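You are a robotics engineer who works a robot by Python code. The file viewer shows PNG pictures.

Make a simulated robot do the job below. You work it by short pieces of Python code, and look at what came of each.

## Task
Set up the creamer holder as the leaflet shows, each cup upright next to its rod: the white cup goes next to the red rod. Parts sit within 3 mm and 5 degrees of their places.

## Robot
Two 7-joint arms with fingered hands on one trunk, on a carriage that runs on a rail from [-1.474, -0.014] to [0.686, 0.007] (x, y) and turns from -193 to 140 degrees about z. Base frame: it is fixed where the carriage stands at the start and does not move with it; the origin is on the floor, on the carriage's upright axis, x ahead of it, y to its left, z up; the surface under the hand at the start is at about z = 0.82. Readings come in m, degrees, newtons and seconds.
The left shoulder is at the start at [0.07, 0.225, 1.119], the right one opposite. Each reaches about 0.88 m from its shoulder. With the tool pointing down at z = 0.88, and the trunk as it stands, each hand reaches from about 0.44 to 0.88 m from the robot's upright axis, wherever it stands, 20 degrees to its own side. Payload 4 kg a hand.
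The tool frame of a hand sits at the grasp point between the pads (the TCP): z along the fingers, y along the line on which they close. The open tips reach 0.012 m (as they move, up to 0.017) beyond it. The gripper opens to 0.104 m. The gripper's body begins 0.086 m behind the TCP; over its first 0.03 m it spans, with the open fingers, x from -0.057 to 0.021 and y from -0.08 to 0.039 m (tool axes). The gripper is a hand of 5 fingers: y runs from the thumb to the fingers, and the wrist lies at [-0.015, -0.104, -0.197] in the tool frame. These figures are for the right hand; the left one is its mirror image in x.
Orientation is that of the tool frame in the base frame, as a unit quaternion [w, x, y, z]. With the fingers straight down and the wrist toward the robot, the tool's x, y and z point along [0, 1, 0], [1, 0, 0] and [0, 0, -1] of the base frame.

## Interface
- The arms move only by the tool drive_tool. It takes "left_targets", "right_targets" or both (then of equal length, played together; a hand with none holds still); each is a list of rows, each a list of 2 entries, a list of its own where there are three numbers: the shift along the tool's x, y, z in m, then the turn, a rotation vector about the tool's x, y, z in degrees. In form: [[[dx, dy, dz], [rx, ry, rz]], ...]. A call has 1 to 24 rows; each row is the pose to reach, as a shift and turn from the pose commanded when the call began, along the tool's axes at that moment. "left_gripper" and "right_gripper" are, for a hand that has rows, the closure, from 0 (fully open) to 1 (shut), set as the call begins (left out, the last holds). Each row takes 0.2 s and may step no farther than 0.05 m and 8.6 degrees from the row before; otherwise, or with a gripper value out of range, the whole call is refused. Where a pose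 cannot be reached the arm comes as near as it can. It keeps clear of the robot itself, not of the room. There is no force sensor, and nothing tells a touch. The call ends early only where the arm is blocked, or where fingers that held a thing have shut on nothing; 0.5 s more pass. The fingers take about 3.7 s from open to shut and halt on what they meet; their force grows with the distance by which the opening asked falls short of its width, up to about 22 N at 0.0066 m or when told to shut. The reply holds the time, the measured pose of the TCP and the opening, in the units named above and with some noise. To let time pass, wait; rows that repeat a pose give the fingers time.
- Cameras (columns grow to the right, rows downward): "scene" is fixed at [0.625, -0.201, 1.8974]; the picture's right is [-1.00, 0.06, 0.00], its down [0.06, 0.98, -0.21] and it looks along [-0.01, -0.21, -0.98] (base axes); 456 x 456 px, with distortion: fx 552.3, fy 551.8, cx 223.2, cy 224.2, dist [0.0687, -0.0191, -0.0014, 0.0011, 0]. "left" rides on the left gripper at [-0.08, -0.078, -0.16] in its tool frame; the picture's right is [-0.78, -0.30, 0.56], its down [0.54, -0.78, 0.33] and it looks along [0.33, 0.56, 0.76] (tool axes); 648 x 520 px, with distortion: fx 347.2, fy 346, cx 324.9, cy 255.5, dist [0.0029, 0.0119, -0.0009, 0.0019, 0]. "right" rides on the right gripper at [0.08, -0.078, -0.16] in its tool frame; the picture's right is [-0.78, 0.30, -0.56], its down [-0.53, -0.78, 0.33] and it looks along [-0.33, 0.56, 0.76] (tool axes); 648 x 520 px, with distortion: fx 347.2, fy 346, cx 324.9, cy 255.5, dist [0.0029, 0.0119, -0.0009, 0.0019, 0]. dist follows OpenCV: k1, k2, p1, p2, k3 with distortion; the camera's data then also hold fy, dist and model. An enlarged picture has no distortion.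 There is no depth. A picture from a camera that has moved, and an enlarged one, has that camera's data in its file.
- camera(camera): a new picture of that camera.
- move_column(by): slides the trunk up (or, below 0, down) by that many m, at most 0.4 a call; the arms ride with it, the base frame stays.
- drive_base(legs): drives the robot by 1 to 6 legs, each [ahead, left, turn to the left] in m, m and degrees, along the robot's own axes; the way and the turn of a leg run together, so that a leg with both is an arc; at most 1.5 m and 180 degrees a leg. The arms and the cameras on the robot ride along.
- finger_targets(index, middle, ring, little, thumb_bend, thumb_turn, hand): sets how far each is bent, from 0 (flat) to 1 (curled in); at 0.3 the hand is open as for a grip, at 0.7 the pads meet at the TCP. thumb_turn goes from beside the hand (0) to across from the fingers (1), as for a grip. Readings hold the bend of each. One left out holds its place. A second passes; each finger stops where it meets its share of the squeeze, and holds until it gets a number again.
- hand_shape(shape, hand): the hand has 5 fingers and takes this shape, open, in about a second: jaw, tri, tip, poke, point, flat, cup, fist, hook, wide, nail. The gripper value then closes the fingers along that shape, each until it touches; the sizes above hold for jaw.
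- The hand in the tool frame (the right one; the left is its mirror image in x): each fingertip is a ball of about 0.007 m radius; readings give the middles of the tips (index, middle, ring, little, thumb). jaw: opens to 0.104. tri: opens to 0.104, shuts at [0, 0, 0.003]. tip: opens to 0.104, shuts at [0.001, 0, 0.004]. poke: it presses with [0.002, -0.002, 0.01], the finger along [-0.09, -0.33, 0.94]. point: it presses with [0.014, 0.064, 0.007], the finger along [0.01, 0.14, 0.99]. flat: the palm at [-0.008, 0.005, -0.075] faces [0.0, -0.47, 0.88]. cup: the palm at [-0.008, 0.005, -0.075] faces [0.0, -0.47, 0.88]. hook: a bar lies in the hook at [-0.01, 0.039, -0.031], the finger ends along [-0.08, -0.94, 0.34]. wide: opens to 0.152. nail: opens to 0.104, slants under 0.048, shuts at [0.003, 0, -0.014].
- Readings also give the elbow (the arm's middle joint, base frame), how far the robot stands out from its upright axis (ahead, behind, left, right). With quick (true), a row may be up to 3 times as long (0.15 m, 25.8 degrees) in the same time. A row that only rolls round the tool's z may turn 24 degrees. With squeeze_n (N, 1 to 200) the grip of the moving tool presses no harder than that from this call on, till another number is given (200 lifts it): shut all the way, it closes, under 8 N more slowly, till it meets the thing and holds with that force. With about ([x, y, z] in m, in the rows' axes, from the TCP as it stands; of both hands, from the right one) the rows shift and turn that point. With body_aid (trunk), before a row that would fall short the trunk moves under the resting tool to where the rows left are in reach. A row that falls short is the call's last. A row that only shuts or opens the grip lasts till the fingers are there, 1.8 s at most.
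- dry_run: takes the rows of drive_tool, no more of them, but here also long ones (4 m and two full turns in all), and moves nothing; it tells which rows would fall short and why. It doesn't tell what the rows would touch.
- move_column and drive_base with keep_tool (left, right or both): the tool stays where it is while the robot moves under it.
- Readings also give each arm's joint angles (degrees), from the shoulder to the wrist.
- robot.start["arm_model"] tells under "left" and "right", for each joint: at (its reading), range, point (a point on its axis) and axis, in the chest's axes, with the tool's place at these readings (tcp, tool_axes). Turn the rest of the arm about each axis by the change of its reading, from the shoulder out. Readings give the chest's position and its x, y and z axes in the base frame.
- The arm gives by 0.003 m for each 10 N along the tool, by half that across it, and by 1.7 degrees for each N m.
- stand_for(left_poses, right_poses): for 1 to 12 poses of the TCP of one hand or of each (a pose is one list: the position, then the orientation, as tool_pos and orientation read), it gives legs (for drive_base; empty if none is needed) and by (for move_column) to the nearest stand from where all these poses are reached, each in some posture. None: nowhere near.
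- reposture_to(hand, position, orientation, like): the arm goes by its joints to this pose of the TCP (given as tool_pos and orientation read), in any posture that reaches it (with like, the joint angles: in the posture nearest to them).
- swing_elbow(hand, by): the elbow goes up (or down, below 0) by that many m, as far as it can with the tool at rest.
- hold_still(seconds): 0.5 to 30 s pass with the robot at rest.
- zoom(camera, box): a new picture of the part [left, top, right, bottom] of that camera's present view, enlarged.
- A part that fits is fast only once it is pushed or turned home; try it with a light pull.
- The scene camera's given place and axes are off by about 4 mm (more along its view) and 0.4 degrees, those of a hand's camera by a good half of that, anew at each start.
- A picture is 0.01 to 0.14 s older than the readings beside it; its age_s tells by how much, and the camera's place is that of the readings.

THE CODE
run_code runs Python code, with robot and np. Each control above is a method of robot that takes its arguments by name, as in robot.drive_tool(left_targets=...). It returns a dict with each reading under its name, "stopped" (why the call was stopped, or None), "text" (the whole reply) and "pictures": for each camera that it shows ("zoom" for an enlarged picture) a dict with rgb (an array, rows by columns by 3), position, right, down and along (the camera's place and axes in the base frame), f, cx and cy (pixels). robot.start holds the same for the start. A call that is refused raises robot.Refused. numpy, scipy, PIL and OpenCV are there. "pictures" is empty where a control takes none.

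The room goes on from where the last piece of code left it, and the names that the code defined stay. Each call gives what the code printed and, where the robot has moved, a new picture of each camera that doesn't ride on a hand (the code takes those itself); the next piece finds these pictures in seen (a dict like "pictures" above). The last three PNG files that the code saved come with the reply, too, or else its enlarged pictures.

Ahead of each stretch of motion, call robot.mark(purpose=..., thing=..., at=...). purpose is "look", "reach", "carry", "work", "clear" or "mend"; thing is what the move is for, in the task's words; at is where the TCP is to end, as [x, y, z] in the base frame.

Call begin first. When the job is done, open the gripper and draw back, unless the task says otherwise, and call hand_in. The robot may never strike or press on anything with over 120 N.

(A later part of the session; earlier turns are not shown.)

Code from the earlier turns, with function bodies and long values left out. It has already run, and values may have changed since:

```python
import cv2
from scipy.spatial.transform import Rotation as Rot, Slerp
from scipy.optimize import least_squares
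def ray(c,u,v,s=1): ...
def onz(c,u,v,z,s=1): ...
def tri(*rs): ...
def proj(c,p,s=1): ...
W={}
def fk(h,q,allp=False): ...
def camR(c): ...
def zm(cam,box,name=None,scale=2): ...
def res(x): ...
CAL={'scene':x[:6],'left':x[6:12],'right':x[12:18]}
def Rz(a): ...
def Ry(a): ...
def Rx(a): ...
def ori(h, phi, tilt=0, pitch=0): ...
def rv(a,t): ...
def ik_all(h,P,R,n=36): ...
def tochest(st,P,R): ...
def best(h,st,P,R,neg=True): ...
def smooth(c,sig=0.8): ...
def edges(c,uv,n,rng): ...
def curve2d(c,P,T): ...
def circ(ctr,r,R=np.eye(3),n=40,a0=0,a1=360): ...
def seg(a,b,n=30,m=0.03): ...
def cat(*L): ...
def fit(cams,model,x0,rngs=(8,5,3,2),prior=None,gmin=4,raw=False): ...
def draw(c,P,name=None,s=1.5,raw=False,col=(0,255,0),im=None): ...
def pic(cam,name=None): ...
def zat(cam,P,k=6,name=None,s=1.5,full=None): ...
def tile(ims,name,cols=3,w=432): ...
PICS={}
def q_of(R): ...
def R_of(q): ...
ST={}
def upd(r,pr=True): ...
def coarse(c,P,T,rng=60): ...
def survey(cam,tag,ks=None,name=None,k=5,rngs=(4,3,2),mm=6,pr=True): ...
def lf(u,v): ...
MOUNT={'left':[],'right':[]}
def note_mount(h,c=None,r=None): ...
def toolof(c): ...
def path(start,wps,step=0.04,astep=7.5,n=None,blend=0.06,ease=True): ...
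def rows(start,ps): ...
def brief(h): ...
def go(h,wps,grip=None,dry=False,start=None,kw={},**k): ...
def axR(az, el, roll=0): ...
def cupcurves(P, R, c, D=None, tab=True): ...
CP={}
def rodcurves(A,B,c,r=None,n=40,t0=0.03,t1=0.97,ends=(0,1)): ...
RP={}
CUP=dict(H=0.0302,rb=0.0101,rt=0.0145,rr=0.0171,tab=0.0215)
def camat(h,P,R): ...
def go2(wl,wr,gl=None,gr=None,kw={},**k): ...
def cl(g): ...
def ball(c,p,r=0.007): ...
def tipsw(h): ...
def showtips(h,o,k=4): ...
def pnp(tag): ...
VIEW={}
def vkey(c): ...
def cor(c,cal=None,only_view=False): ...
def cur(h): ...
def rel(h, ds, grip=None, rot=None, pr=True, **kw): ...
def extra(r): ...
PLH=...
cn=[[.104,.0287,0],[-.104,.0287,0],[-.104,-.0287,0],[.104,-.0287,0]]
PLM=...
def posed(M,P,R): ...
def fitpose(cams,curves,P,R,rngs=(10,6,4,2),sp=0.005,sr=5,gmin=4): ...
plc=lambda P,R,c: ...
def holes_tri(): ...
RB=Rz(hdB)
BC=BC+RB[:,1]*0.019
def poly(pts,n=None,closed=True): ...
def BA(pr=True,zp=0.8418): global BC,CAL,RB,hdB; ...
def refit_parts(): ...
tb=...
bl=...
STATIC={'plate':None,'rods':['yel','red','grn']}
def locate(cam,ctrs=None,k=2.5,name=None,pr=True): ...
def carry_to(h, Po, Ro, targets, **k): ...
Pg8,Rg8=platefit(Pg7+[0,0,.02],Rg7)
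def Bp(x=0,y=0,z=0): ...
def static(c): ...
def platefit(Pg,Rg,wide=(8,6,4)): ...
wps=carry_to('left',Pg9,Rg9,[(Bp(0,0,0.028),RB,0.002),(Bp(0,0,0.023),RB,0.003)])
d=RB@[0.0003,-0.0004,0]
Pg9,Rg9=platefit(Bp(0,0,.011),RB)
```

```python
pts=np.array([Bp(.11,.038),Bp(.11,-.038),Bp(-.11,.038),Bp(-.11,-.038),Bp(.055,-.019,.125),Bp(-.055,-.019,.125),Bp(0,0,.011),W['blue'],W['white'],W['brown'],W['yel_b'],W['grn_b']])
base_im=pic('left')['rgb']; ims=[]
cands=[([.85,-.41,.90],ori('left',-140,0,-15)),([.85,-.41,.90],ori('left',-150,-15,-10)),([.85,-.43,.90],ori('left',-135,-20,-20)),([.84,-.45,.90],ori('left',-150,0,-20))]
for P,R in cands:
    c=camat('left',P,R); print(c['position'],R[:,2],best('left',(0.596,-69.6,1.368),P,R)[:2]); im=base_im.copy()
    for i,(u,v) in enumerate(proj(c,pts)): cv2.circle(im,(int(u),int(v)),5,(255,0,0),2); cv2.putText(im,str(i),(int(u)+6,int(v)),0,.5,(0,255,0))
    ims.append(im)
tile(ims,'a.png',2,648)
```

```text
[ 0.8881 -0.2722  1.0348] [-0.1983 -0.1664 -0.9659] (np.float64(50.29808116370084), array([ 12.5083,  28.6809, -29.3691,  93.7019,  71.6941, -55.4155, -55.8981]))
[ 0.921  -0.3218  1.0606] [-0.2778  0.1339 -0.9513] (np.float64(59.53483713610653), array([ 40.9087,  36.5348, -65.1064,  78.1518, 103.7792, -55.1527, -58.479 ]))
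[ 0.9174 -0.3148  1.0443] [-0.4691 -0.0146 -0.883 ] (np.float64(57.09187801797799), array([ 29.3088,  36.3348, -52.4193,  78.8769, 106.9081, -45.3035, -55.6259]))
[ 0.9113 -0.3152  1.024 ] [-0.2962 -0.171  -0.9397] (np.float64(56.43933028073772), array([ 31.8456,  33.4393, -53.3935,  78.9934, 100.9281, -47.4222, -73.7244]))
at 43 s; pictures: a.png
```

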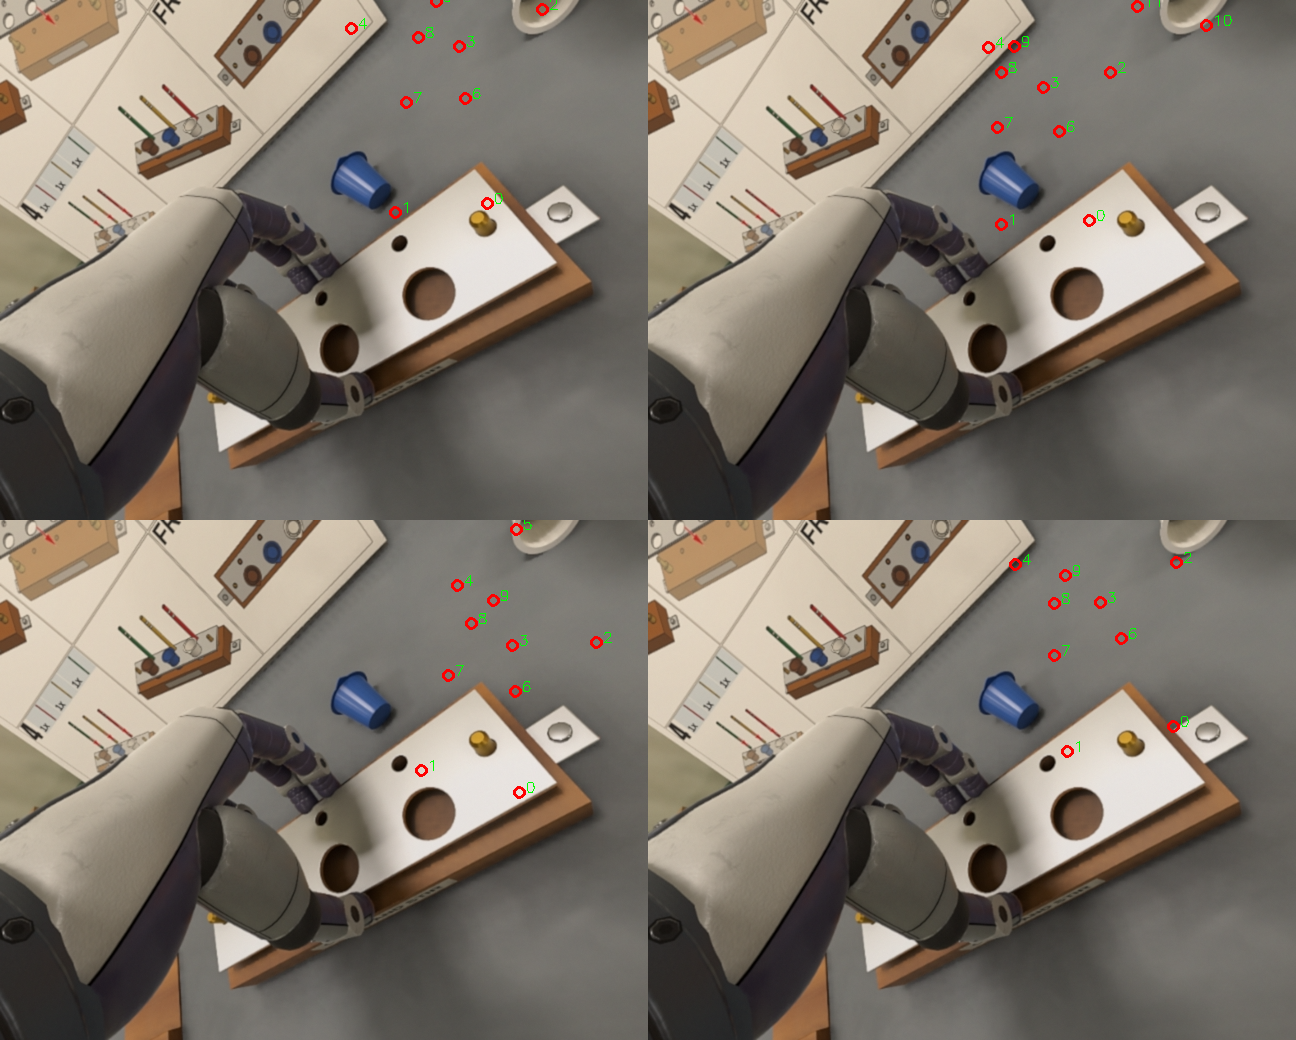

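```python
Pobs,Robs=np.array([.85,-.435,.90]),ori('left',-135,-20,-20)
robot.mark(purpose='clear',thing='plate',at=[float(v) for v in Pobs])
rel('left',[[0,-0.0003,0.001],[0,-0.0003,0.0015]],grip=cl(0.070))
P,R=cur('left')
go('left',[(P+[0,0,0.045],R,0.02),(P+[0.1,0,0.06],ori('left',-108,-10,-8)),(Pobs,Robs)])
STATIC['plate']='moving'; locate('left',k=3.5)
def platefit(Pg,Rg,wide=(8,6,4)):
    e1,e2=Pg+Rg[:,0]*.055,Pg-Rg[:,0]*.055
    lo=[zat('scene',Pg,2.5),zat('left',Pg,2)]
    cs=[zat('scene',e1,6),zat('scene',e2,6),zat('left',e1,4),zat('left',e2,5)]
    Pg,Rg,e,fr=fitpose(lo,plc,Pg,Rg,wide); Pg,Rg,e,fr=fitpose(cs,plc,Pg,Rg,(6,4,3,2))
    print('rel',(Pg-BC)@RB*1000,Rot.from_matrix(RB.T@Rg).as_euler('ZYX',degrees=True),e,fr); print((np.array([[.092,0,0],[-.092,0,0]])@Rg.T+Pg-BC)@RB*1000)
    tile([draw(c,np.concatenate([plc(Pg,Rg,c)[0][::3],static(c)[0][::3]]),s=1) for c in cs],'a.png',2,648); return Pg,Rg
PL=platefit(Bp(0,0,.011),RB)
```

```text
left t 43.5 P [ 0.6182 -0.415   0.8563] y [-0.0016 -1.      0.007 ] z [ 0.0604 -0.007  -0.9982] gap 0.074 q [34.2, 4.1, -87.3, 88.4, -1.6, -74.6, 69.0] chest z 1.3681 stopped None
tips [[-0.0098, 0.0417, 0.004], [0.0089, 0.0427, 0.0037], [0.0002, -0.0461, 0.0029]]
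left t 46.4 P [ 0.8485 -0.4351  0.9008] y [-0.5866 -0.7444  0.319 ] z [-0.4674 -0.0105 -0.884 ] gap 0.0721 q [78.9, 31.5, -138.0, 78.0, 39.1, 30.7, 55.5] chest z 1.3683 stopped None
locate left [ 0.19 -1.12 -6.55] [ 0.04 -0.65  0.51] med 0.22 n 268
rel [-0.4431  0.1176 12.8525] [-0.0695  0.0876 -0.5608] 0.3823863892633789 0.5822368421052632
[[ 91.5567   0.006   12.7119]
 [-92.443    0.2291  12.9931]]
at 46 s; pictures: scene, a.png
```

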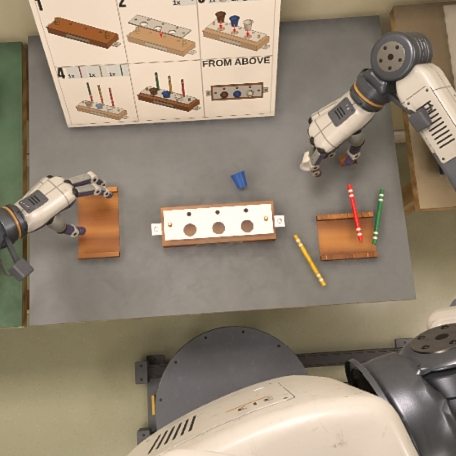

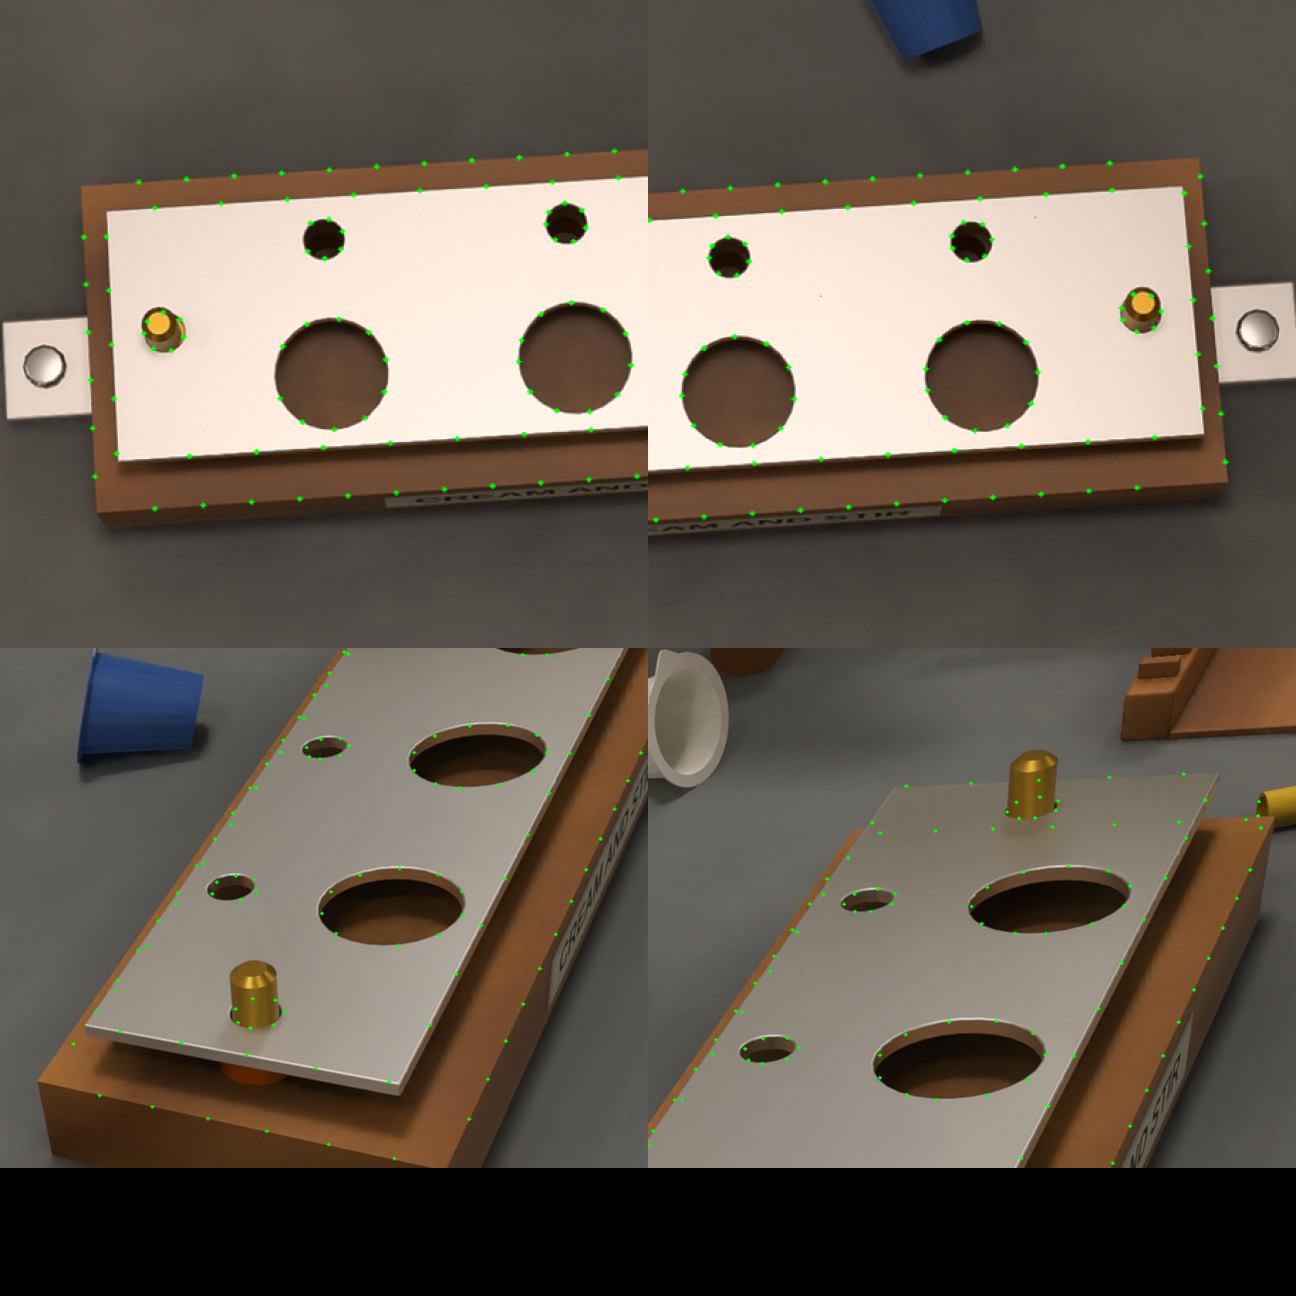

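```python
HANDPOLY=np.array([(300,250),(345,200),(415,178),(470,190),(648,300),(648,520),(330,520),(255,420),(262,350),(300,320)],np.float32)
def own_hand(c,P):
    if c['cam']=='scene': return np.zeros(len(P),bool)
    q=(P-c['position'])@camR(c); u=q[:,0]/q[:,2]*347.2; v=q[:,1]/q[:,2]*346+255.5; u=324.9+(u if c['cam']=='right' else -u)
    return np.array([cv2.pointPolygonTest(HANDPOLY,(float(a),float(b)),False)>=0 for a,b in zip(u,v)])|(q[:,2]<0.05)
def hit_box(o,P,C,R,half):
    a=(P-C)@R; d=(o-P)@R; d=np.where(np.abs(d)<1e-9,1e-9,d); t1=(-np.array(half)-a)/d; t2=(np.array(half)-a)/d
    lo=np.minimum(t1,t2).max(1); hi=np.maximum(t1,t2).min(1); return (lo<hi)&(hi>0)&(lo<1)
OCC=[]
def hidden(c,P,hand=True):
    o=c['position']; m=hit_box(o,P,Bp(0,0,-.011),RB,[.1095,.0376,.0106])
    m|=hit_box(o,P,Bp(0,0,.0092),RB,[.1055,.0302,.0013])&(P[:,2]<BC[2]+0.007)
    for C,hf in OCC: m|=hit_box(o,P,C,RB,hf)
    return m|own_hand(c,P) if hand else m
PLS=cat(*[circ([x,y,0],r,n=16 if r<.01 else 28) for x,y,r in PLH[2:]],*[seg(cn[i],cn[(i+1)%4],30 if i%2==0 else 10) for i in range(4)])
PINS=cat(*[circ([x,0,.0221],.0025,n=12) for x in(.092,-.092)])
VERT=cat(*[seg([sx*.1099,sy*.038,0],[sx*.1099,sy*.038,-.022],6,.15) for sx in(1,-1) for sy in(1,-1)])
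def static(c,plate=None,cull=True):
    L=[posed(cat(bl[0],*tb,PINS,VERT),BC,RB),posed(PLS,*(plate or STATIC['plate']))]
    for k in STATIC['rods']: L.append(rodcurves(*RP[k],c,0.0039,n=14))
    M=cat(*L)
    if not cull: return M
    m=~hidden(c,M[0]); return M[0][m],M[1][m]
def joint(groups,model,x0,sx,rngs=(6,4,3,2),gmin=3,hand=True,free=True,pw=2.0):
    # groups: pictures; hand-camera view corrections are fitted along with x
    for c in groups: smooth(c)
    keys=sorted({vkey(c) for c in groups if c['cam']!='scene'}) if free else []; n=len(x0); x0=np.array(x0,float)
    x=np.concatenate([x0]+[VIEW.get(k,np.zeros(6)) for k in keys]); sv=np.tile([.001]*3+[np.radians(.18)]*3,len(keys))
    def setv(y):
        for i,k in enumerate(keys): VIEW[k]=y[n+6*i:n+6*i+6].copy()
    for rng in rngs:
        setv(x); obs=[]
        for c in groups:
            cc=cor(c); M=model(x[:n],cc); vis=~hidden(cc,M[0],hand)&((M[0]-cc['position'])@cc['along']>0.04); uv,nn=curve2d(cc,*M); e,g=edges(c,np.clip(uv,-50,2000),nn,rng); obs.append((e,nn,(g>gmin)&vis))
        def r(y):
            setv(y); o=[]
            for c,(e,nn,ok) in zip(groups,obs):
                if ok.any(): cc=cor(c); o.append(((proj(cc,model(y[:n],cc)[0][ok])-e[ok])*nn[ok]).sum(1))
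            d=np.concatenate(o); fs=max(0.5,rng/4); d=np.sign(d)*fs*np.sqrt(np.log1p((d/fs)**2))
            return np.concatenate([d,(y[:n]-x0)/sx,y[n:]/sv*pw*0.5])
        s=least_squares(r,x,x_scale=1e-3,max_nfev=25); x=s.x
    setv(x)
    for k in keys: print(k[0],np.round(VIEW[k][:3]*1000,2),np.round(np.degrees(VIEW[k][3:]),2),end='; ')
    print('med',round(float(np.median(np.abs(s.fun[:-len(x)]))),2),'n',len(s.fun)-len(x))
    return x[:n]
for h in MOUNT: VIEW.pop(vkey(pic(h)),None)
STATIC['plate']=(Bp(-.0004,0,.0115),RB); STATIC['rods']=[]
pf=lambda x:(STATIC['plate'][0]+x[:3],Rot.from_rotvec(x[3:6]*10).as_matrix()@RB)
lo=[zat('scene',BC,3),zat('left',BC,1.5),zat('right',BC,1.5)]
x=joint(lo,lambda x,c:static(c,pf(x),False),np.zeros(6),0.003,(5,3,2))
hi=[zat(h,Bp(s*.06),k) for h,k in(('scene',6),('left',3.5),('right',3.5)) for s in(1,-1)]
x=joint(hi,lambda x,c:static(c,pf(x),False),x,0.003,(5,3,2))
PL=pf(x); print((PL[0]-BC)@RB*1000,Rot.from_matrix(RB.T@PL[1]).as_euler('ZYX',degrees=True))
tile([draw(c,static(cor(c),PL)[0],s=1) for c in hi[2:]],'a.png',2,648)
```

```text
left [ 0.16  0.19 -0.87] [ 0.08 -0.06  0.02]; right [ 0.26 -0.87  0.37] [0.06 0.09 0.04]; med 0.22 n 1134
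left [0.49 0.17 0.51] [ 0.03  0.   -0.01]; right [-0.21 -0.71  0.79] [0.07 0.09 0.06]; med 0.2 n 1602
[-0.4322 -0.0818 11.8754] [-0.0555 -0.0242 -0.1133]
at 46 s; pictures: a.png
```

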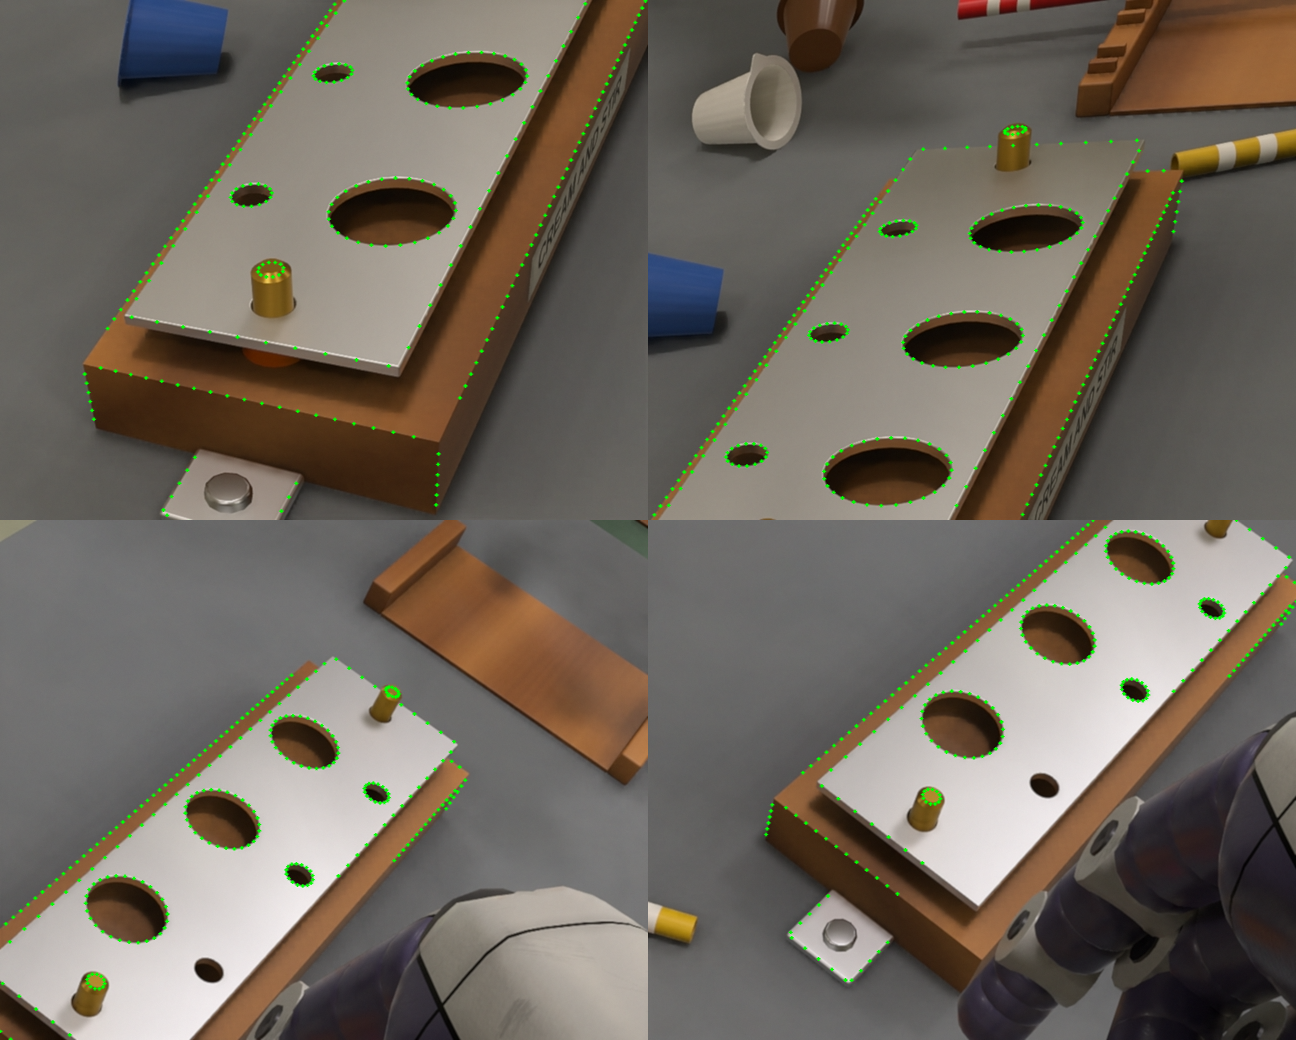

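```python
STATIC['plate']=PL; ims=[]
for key,sx_ in (('pinL',.092),('pinR',-.092)):
    def m(x,c):
        v=(c['position']-Bp(sx_))@RB; a=np.degrees(np.arctan2(v[1],v[0]))
        return circ(Bp(sx_,0,x[0]),x[1],RB,24,a-100,a+105)
    x,e,fr=fit(PICS[key],m,[0.0085,0.007],(5,3,2)); print(key,x*1000,e)
    for c in PICS[key][1:]:
        im=draw(c,m(x,cor(c))[0],s=4); u,v=proj(cor(c),Bp(sx_,0,.01),4)[0].astype(int); ims.append(im[max(v-330,0):v+330,max(u-330,0):u+330])
tile(ims,'a.png',4,324)
NOW={k:[zat('scene',CP[k][0]),zat('left',CP[k][0],6)] for k in CP}
NOW['brown'].append(zat('right',CP['brown'][0],4))
ims=[]
for k in CP:
    P,R,e,fr=fitpose(NOW[k]+PICS[k][1:2],cupcurves,*CP[k],(8,5,3,2),gmin=2,sr=20); print(k,P,P-CP[k][0],R[:,2],R[:,0],e,fr); CP[k]=(P,R)
    for c in NOW[k][:2]:
        im=draw(c,cupcurves(P,R,cor(c))[0][::2],s=3); u,v=proj(cor(c),P-R[:,2]*.013,3)[0].astype(int); ims.append(im[max(v-330,0):v+330,max(u-330,0):u+330])
tile(ims,'b.png',3,430)
for k in RP:
    mid=(RP[k][0]+RP[k][1])/2; cs=[zat('scene',mid),zat('left',mid,5),zat('right',mid,3)]
    m=lambda x,c: rodcurves(x[:3],x[3:6],c,x[6])
    x,e,fr=fit(cs,m,[*RP[k][0],*RP[k][1],0.0039],(8,5,3,2),gmin=2); print(k,x,np.linalg.norm(x[:3]-x[3:6]),e,fr); RP[k]=(x[:3],x[3:6])
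```

```text
pinL [8.5277 6.6381] 0.26595090251663506
pinR [8.2099 6.6608] 0.26125154679723356
blue [ 0.5759 -0.5109  0.8365] [ 0.      0.0001 -0.0001] [ 0.3122 -0.9182  0.2438] [-0.2232  0.1785  0.9583] 0.32182865717898335 0.9417989417989417
white [ 0.434  -0.5154  0.8363] [-0.      0.0001 -0.    ] [0.2019 0.9508 0.2351] [ 0.0875 -0.2566  0.9626] 0.2598701988119792 0.9259259259259259
brown [ 0.3406 -0.5317  0.836 ] [0.0002 0.0002 0.0001] [-0.938  -0.2764  0.2091] [0.1626 0.1819 0.9698] 0.592600454088329 0.8571428571428571
yel [ 0.47   -0.3809  0.8236  0.4219 -0.2804  0.8243  0.0038] 0.11147570382375539 0.16411396802541936 0.78125
red [ 0.3567 -0.4731  0.8356  0.3459 -0.362   0.8358  0.0039] 0.11155600458380673 0.32868377587625003 0.9722222222222222
grn [ 0.29   -0.4628  0.8238  0.3186 -0.355   0.8262  0.0037] 0.11160446495134321 0.442857812715147 0.9479166666666666
at 46 s; pictures: a.png, b.png
```

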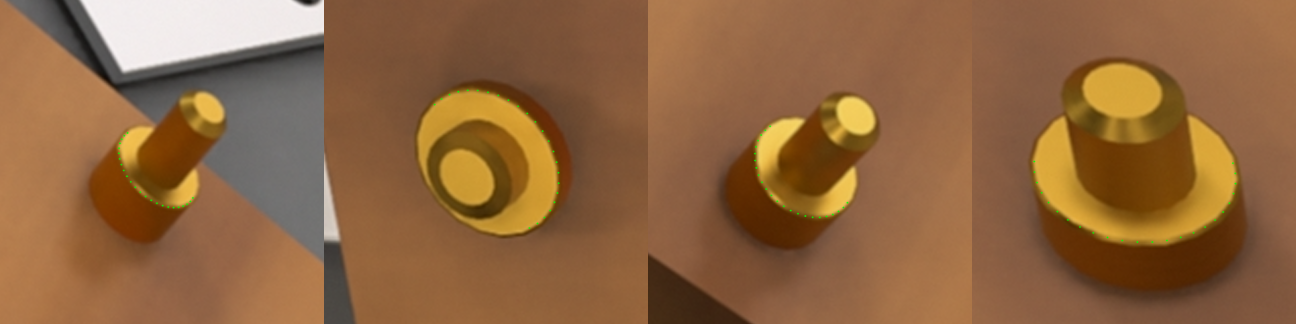

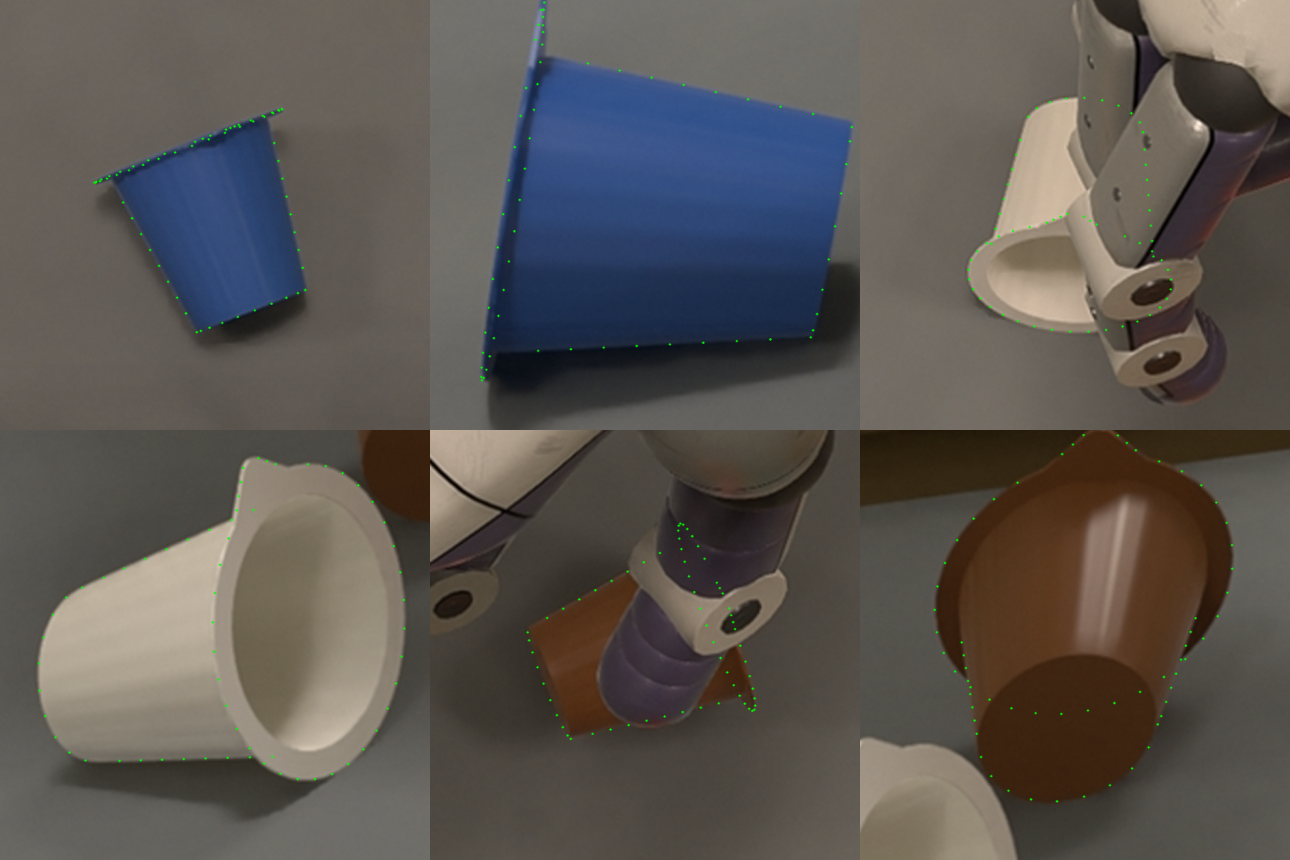

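```python
STAND=(0.596,-69.6,1.368)
TIPZ=0.0037
RCUP=RB@Rz(90)
def hole(k): return PL[0]+PL[1]@[{'brown':.055,'blue':0,'white':-.055}[k],.012,0]
def cupgoal(k,dz=0): p=hole(k).copy(); p[2]=BC[2]+CUP['H']+dz; return p
def cupgrasp(k,b,flip=False,d=0.009):
    P,R=CP[k]; u=R[:,2]; az=np.degrees(np.arctan2(u[1],u[0])); a=90-13.6-b
    Rh=ori('right',az-90,a) if flip else ori('right',az+90,-a)
    return P-u*d-Rh[:,2]*TIPZ,Rh
def placepose(g,k,dz=0):
    P,R=CP[k]; Rh=RCUP@R.T@g[1]; return cupgoal(k,dz)-Rh@(g[1].T@(P-g[0])),Rh
for k,b,fl in [('blue',55,False),('brown',55,False),('brown',55,True),('white',55,False),('white',55,True),('white',45,True)]:
    g=cupgrasp(k,b,fl); p=placepose(g,k)
    print(k,b,fl,'pick',g[0],np.round(best('right',STAND,*g)[0]),np.round(best('right',STAND,*g)[1]),'place y',p[1][:,1],np.round(best('right',STAND,*p)[0]),np.round(best('right',STAND,*p)[1]))
g=cupgrasp('blue',55); p=placepose(g,'blue'); up=np.array([0,0,1.])
go('right',[(g[0]+up*.04,g[1]),g,(g[0]+up*.07,g[1]),(p[0]+up*.04,p[1]),p],dry=True)
```

```text
blue 55 False pick [ 0.5735 -0.5039  0.8377] 46.0 [ 49.  34. -80.  55. 115. -69. -78.] place y [ 0.9896 -0.1438  0.    ] 33.0 [  33.   39. -107.  111.  -43.  -72.   40.]
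brown 55 False pick [ 0.3478 -0.5296  0.8375] 56.0 [ -8.  67. -33.  88.  96. -11.  -7.] place y [ 0.993  -0.1185  0.    ] 38.0 [  34.   30. -106.  106.  -41.  -73.   37.]
brown 55 True pick [ 0.3478 -0.5296  0.8375] 24.0 [  65.    5.  120.   48. -108.  -91.  123.] place y [-0.993   0.1185 -0.    ] 5.0 [  59.  -16. -138.   67.   64. -110. -116.]
white 55 False pick [ 0.4325 -0.5226  0.8376] 17.0 [  69.   34. -127.   89.   58.  -85. -155.] place y [ 0.9917 -0.1289  0.    ] 30.0 [  31.   48. -108.  114.  -50.  -68.   44.]
white 55 True pick [ 0.4325 -0.5226  0.8376] 46.0 [ 34.  69. -85.  98.   9.  -9.  22.] place y [-0.9917  0.1289  0.    ] 4.0 [  63.   -4. -143.   88.   64. -106. -104.]
white 45 True pick [ 0.4326 -0.5221  0.8373] 43.0 [ 29.  68. -84. 101. -31. -18.  53.] place y [-0.9917  0.1289  0.    ] 10.0 [  64.    3. -136.   93.   61. -105. -113.]
20 every row is in reach
right fingertips at the last pose, as now bent (base frame): [[0.646, -0.404, 0.863], [0.619, -0.364, 0.9], [0.614, -0.366, 0.918], [0.614, -0.367, 0.931], [0.588, -0.395, 0.863]]
at 46 s; pictures: scene
```

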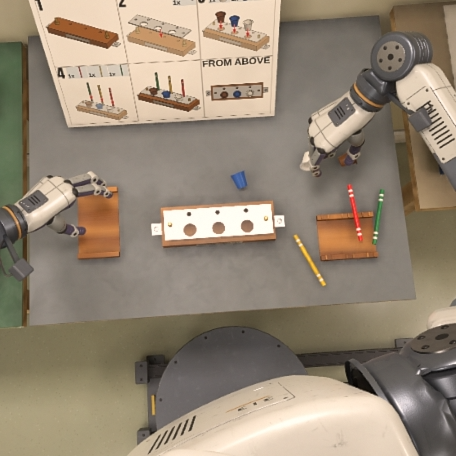

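```python
def mark(p,t,at): robot.mark(purpose=p,thing=t,at=[float(v) for v in at])
def locate(cams=('left','right'),name=None):
    lo=[zat(h,BC,1.3) for h in cams]
    m=lambda x,c: static(c,None,False)
    joint(lo,m,[],1,(5,3))
    hi=[zat(h,Bp(s*.06),3 if np.linalg.norm(pic(h)['position']-BC)>0.28 else 2.2) for h in cams for s in(1,-1)]
    joint(hi,m,[],1,(4,2))
    if name: tile([draw(c,static(cor(c))[0],s=1) for c in hi],name,2,648)
mark('reach','blue cup',g[0])
go('right',[(g[0]+up*.05,g[1]),(g[0]+up*.012,g[1],0.02)])
locate(); brief('right')
t=tipsw('right'); print((t[[0,4]]-g[0])@g[1]); print(ST['right_fingertips'])
showtips('right','left')
```

```text
right t 48.6 P [ 0.572  -0.5048  0.8484] y [0.9454 0.3259 0.0019] z [-0.1184  0.3489 -0.9297] gap 0.0424 q [30.4, 22.4, -27.9, 57.0, 72.7, -92.2, -75.6] chest z 1.3682 stopped None
left [ 0.48 -0.42  0.15] [-0.03 -0.06  0.08]; right [-0.43 -1.52  0.14] [ 0.01  0.08 -0.04]; med 0.46 n 742
left [ 0.45 -0.05  0.85] [-0.02  0.03 -0.01]; right [-0.5  -1.85 -0.01] [-0.06  0.1  -0.1 ]; med 0.21 n 1163
right t 48.6 P [ 0.573  -0.5037  0.8493] y [0.9453 0.3262 0.0016] z [-0.118   0.3465 -0.9306] gap 0.0424 q [30.4, 22.4, -27.9, 57.0, 72.7, -92.2, -75.6] chest z 1.3682 stopped None
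[[ 0.0042  0.0291 -0.0059]
 [ 0.0054 -0.0299 -0.0079]]
[[-0.0005, 0.0295, 0.0047], [-0.0093, -0.0041, -0.0465], [-0.0247, -0.0078, -0.0552], [-0.0359, -0.0081, -0.0624], [0.001, -0.0294, 0.0027]]
[[ 0.6004 -0.4929  0.8447]
 [ 0.5445 -0.5115  0.8471]]
at 49 s; pictures: scene, a.png, b.png
```

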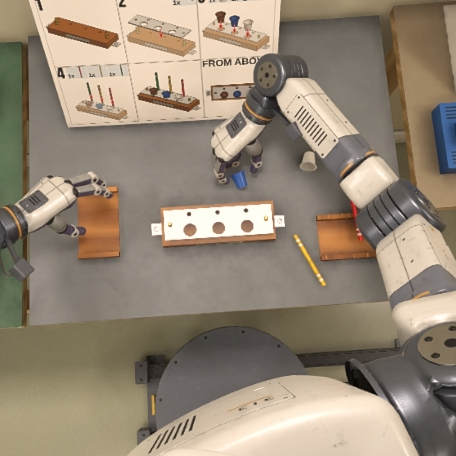

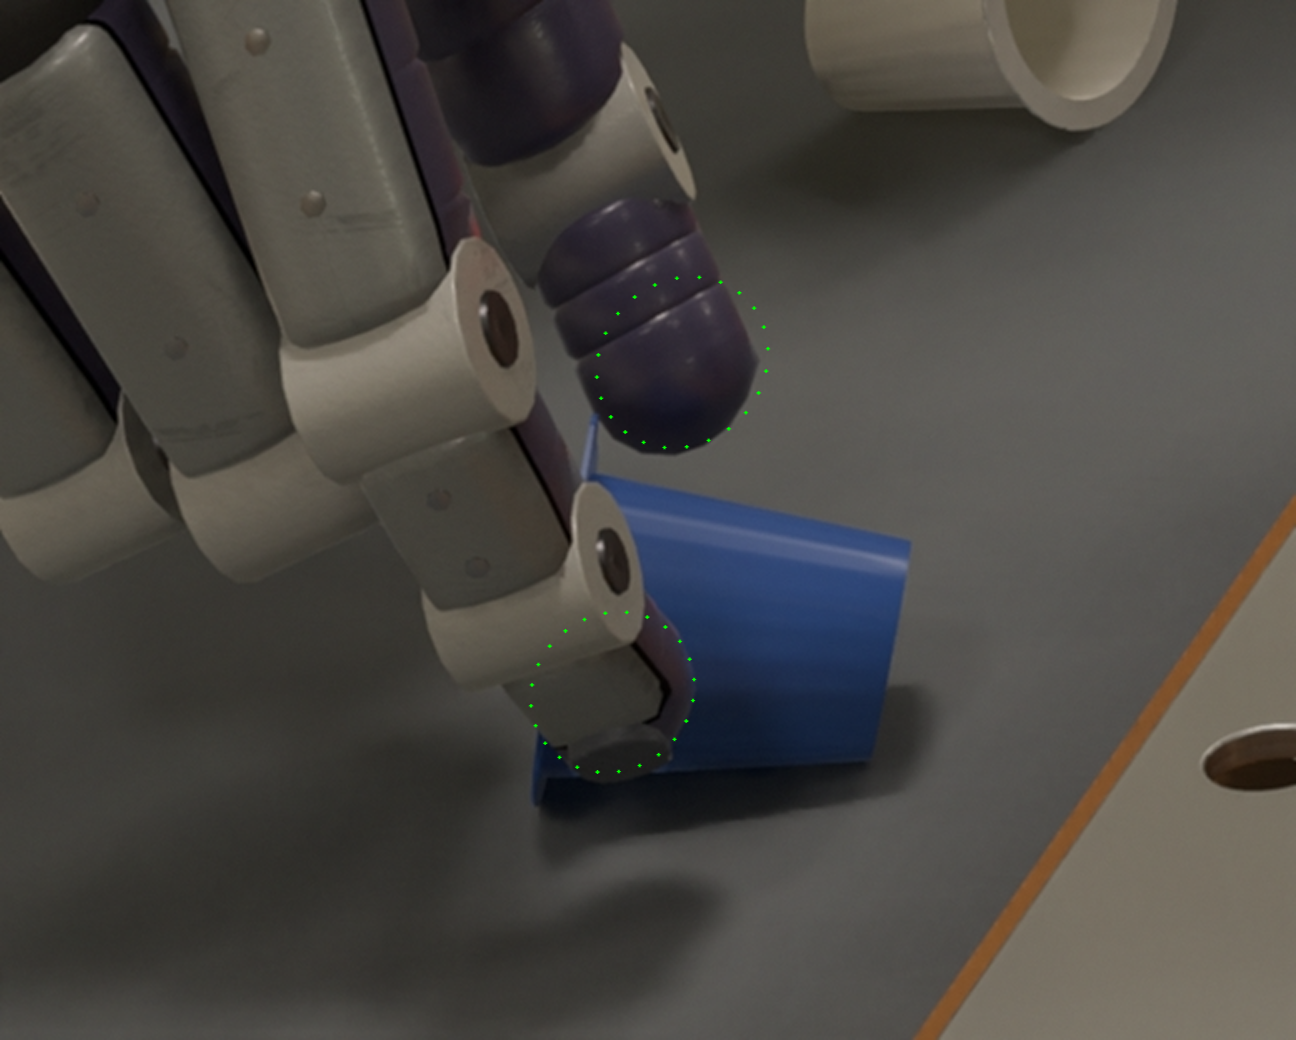

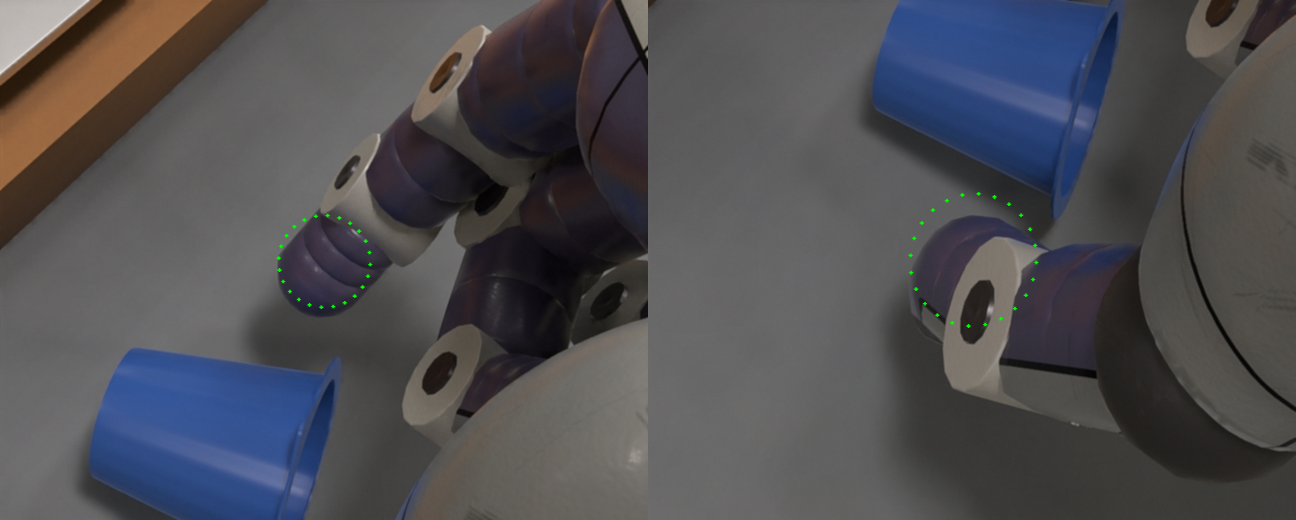

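```python
dc=np.array([-0.0002,-0.0013,0,0,0,0]); CAL['right']=CAL['right']+dc
for k in VIEW:
    if k[0]=='right': VIEW[k]=VIEW[k]-dc
go('right',[(g[0],g[1],0.006)],ease=False)
rel('right',[[0,0,0]],grip=1,squeeze_n=4)
def cupfit(k,P,R,cams=('scene','left','right'),name='a.png',rngs=(14,8,5,3,2)):
    mid=P-R[:,2]*.012; cs=[zat(h,mid,{'scene':6,'left':6,'right':3.5}[h]) for h in cams]
    P,R,e,fr=fitpose(cs,cupcurves,P,R,rngs,gmin=2,sr=10)
    print(k,'mouth',P,'axis',R[:,2],'tab',R[:,0],round(e,2),round(fr,2)); ims=[]
    for c in cs:
        s=4 if c['cam']=='scene' else 2; im=draw(c,cupcurves(P,R,cor(c))[0][::2],s=s); u,v=proj(cor(c),mid,s)[0].astype(int); ims.append(im[max(v-450,0):v+450,max(u-450,0):u+450])
    tile(ims,name,3,600); return P,R
locate(); P_,R_=cupfit('blue',*CP['blue'])
t=tipsw('right'); print((t[[0,4]]-P_)@R_)
```

```text
right t 49.5 P [ 0.5735 -0.5049  0.8394] y [0.9485 0.3168 0.0004] z [-0.1154  0.3468 -0.9308] gap 0.0424 q [30.4, 21.8, -28.0, 55.1, 72.3, -90.9, -76.6] chest z 1.3682 stopped None
right t 51.1 P [ 0.5732 -0.5047  0.8394] y [0.9486 0.3165 0.0006] z [-0.1152  0.347  -0.9308] gap 0.0191 q [30.3, 21.8, -28.0, 55.1, 72.4, -90.9, -76.6] chest z 1.3682 stopped None
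tips [[0.0004, 0.0164, 0.0038], [-0.0097, -0.0035, -0.0521], [0.0003, -0.019, 0.0034]]
left [ 0.49 -0.47  0.06] [-0.04 -0.06  0.07]; right [-0.89 -0.37  0.89] [-0.06  0.06 -0.1 ]; med 0.45 n 741
left [ 0.48 -0.1   0.79] [-0.02  0.02 -0.01]; right [-0.95 -0.55  0.79] [-0.09  0.08 -0.13]; med 0.21 n 1137
blue mouth [ 0.5748 -0.5121  0.8367] axis [ 0.3471 -0.9066  0.2401] tab [-0.2195  0.1704  0.9606] 0.51 0.85
[[-0.0018 -0.0179 -0.0091]
 [ 0.004   0.017  -0.0103]]
at 51 s; pictures: scene, a.png
```

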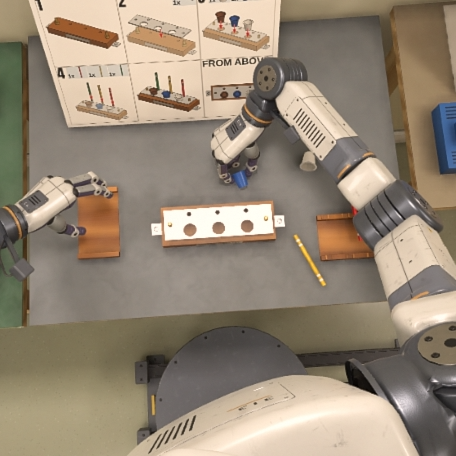

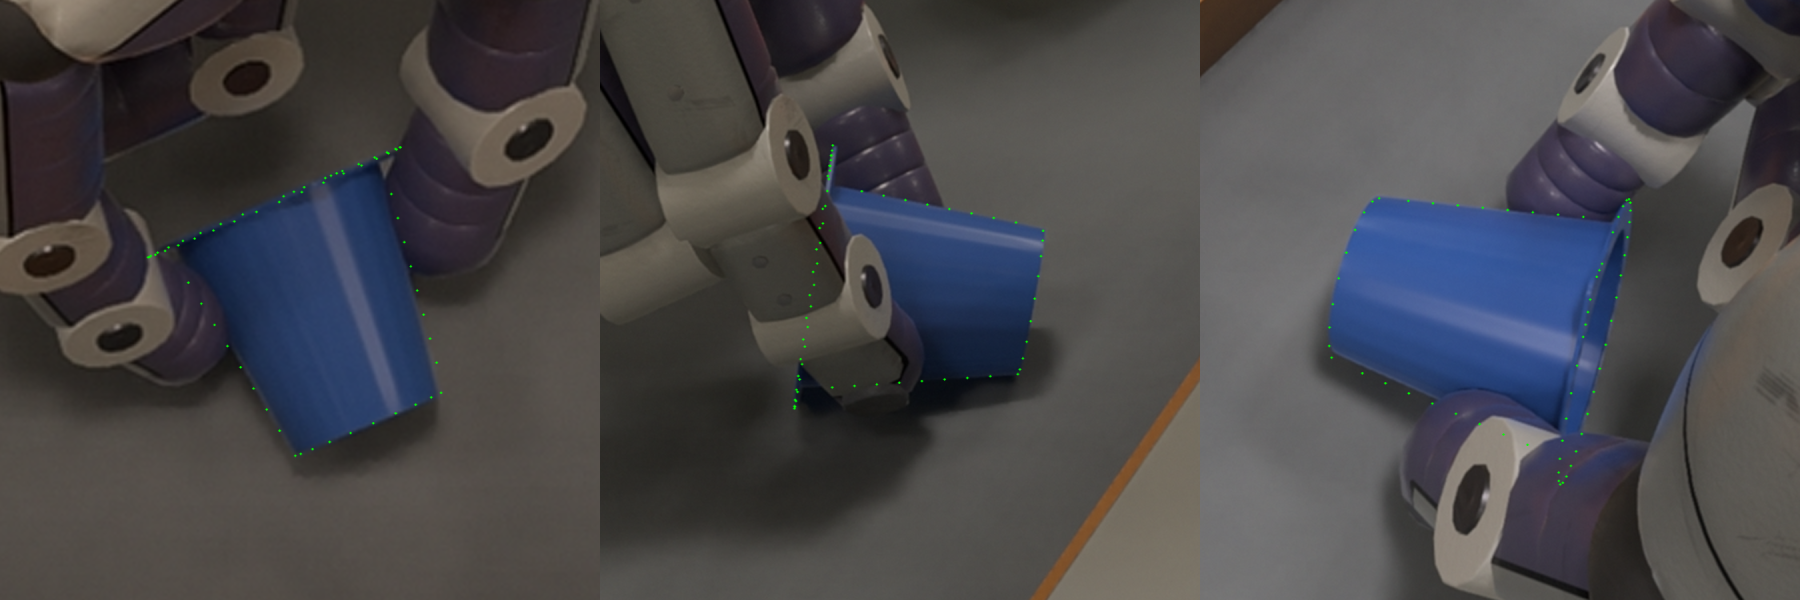

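```python
mark('carry','blue cup',p[0])
rel('right',[[0,0,z] for z in (0.003,0.012,0.025)],squeeze_n=2)
locate(); P_,R_=cupfit('blue',P_+[0,0,.025],R_)
t=tipsw('right'); print((t[[0,4]]-P_)@R_)
```

```text
right t 52.2 P [ 0.5734 -0.5047  0.8661] y [ 0.9479  0.3186 -0.0002] z [-0.1169  0.3473 -0.9305] gap 0.0185 q [29.8, 23.4, -27.1, 60.9, 73.2, -93.3, -72.6] chest z 1.3682 stopped None
tips [[0.0, 0.0165, 0.0049], [-0.0079, -0.0041, -0.0516], [0.0003, -0.019, 0.0034]]
left [ 0.56 -0.46  0.06] [-0.05 -0.05  0.07]; right [0.09 1.29 1.86] [ 0.07 -0.09  0.06]; med 0.51 n 796
left [ 0.57 -0.08  0.74] [-0.02  0.01 -0.  ]; right [-0.49  1.25  1.94] [0.04 0.03 0.04]; med 0.22 n 1260
blue mouth [ 0.575  -0.5125  0.8621] axis [ 0.334  -0.9101  0.2453] tab [-0.5044  0.0473  0.8622] 0.49 0.86
[[-0.0086 -0.0157 -0.0095]
 [ 0.009   0.0151 -0.0098]]
at 52 s; pictures: scene, a.png
```

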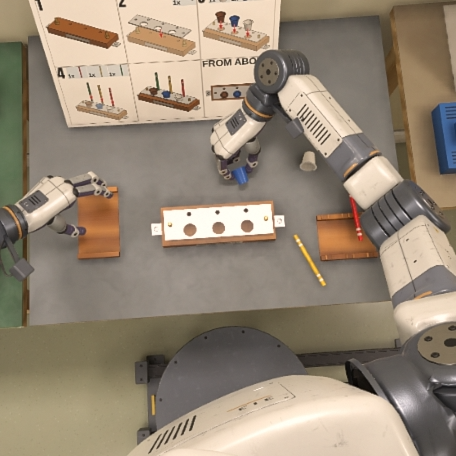

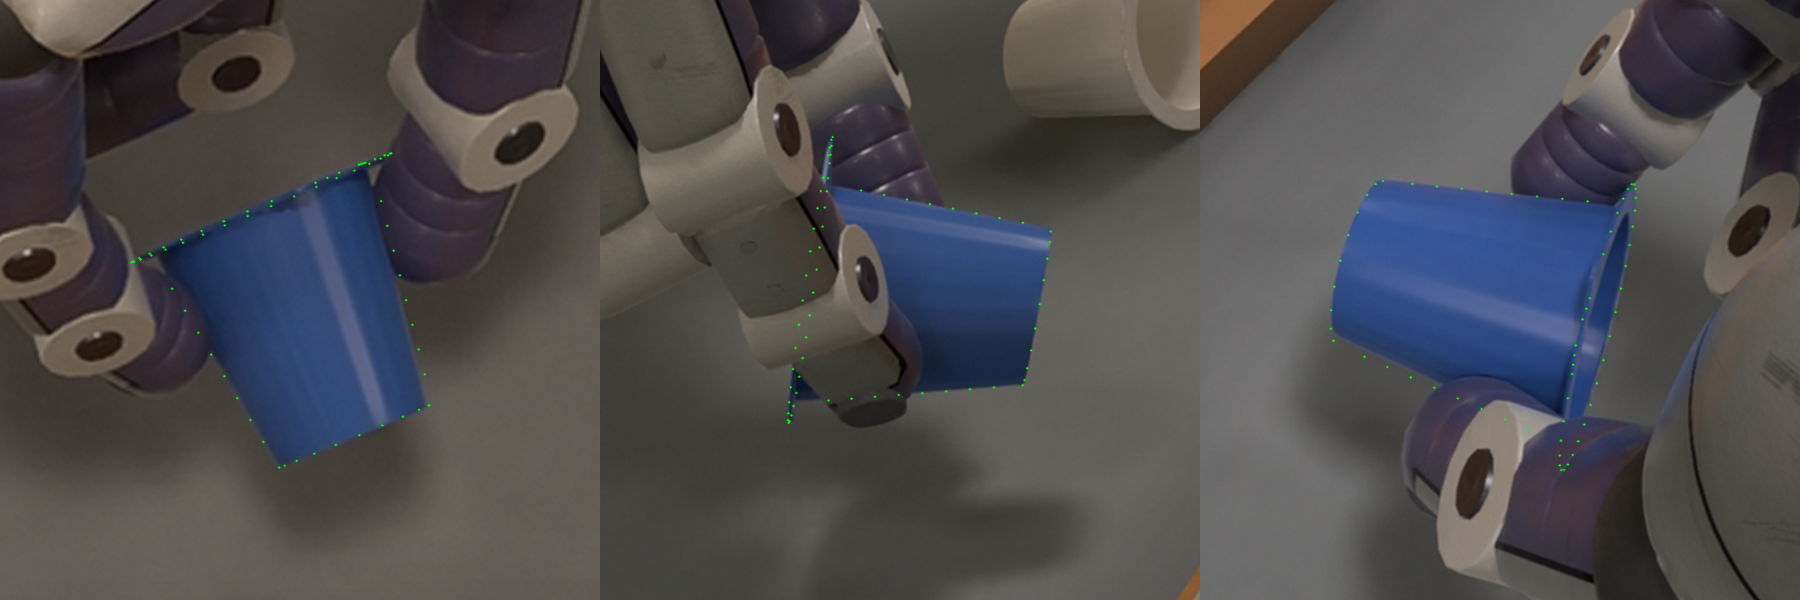

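```python
mid=P_-R_[:,2]*.012
c1=zat('scene',mid,14); c2=zat('right',mid,6); c3=zat('left',mid,12)
tile([c1['rgb'],c2['rgb'],c3['rgb']],'a.png',3,640)
c=zat('scene',mid,6)
f=lambda x:(P_+x[:3],Rot.from_rotvec(x[3:6]*10).as_matrix()@R_)
m2=lambda x,c: cupcurves(*f(x),c,dict(zip(CUP,x[6:])))
x0=np.array([0]*6+list(CUP.values()))
x,e,fr=fit([c],m2,x0,(6,4,3,2),prior=lambda y:(y-x0)/np.array([.002,.002,.0002]+[.002]*8),gmin=2); print(x[6:]*1000,e)
```

```text
[30.3748  9.9691 13.3478 16.9644 21.5297] 0.23573744268640273
at 52 s; pictures: a.png
```

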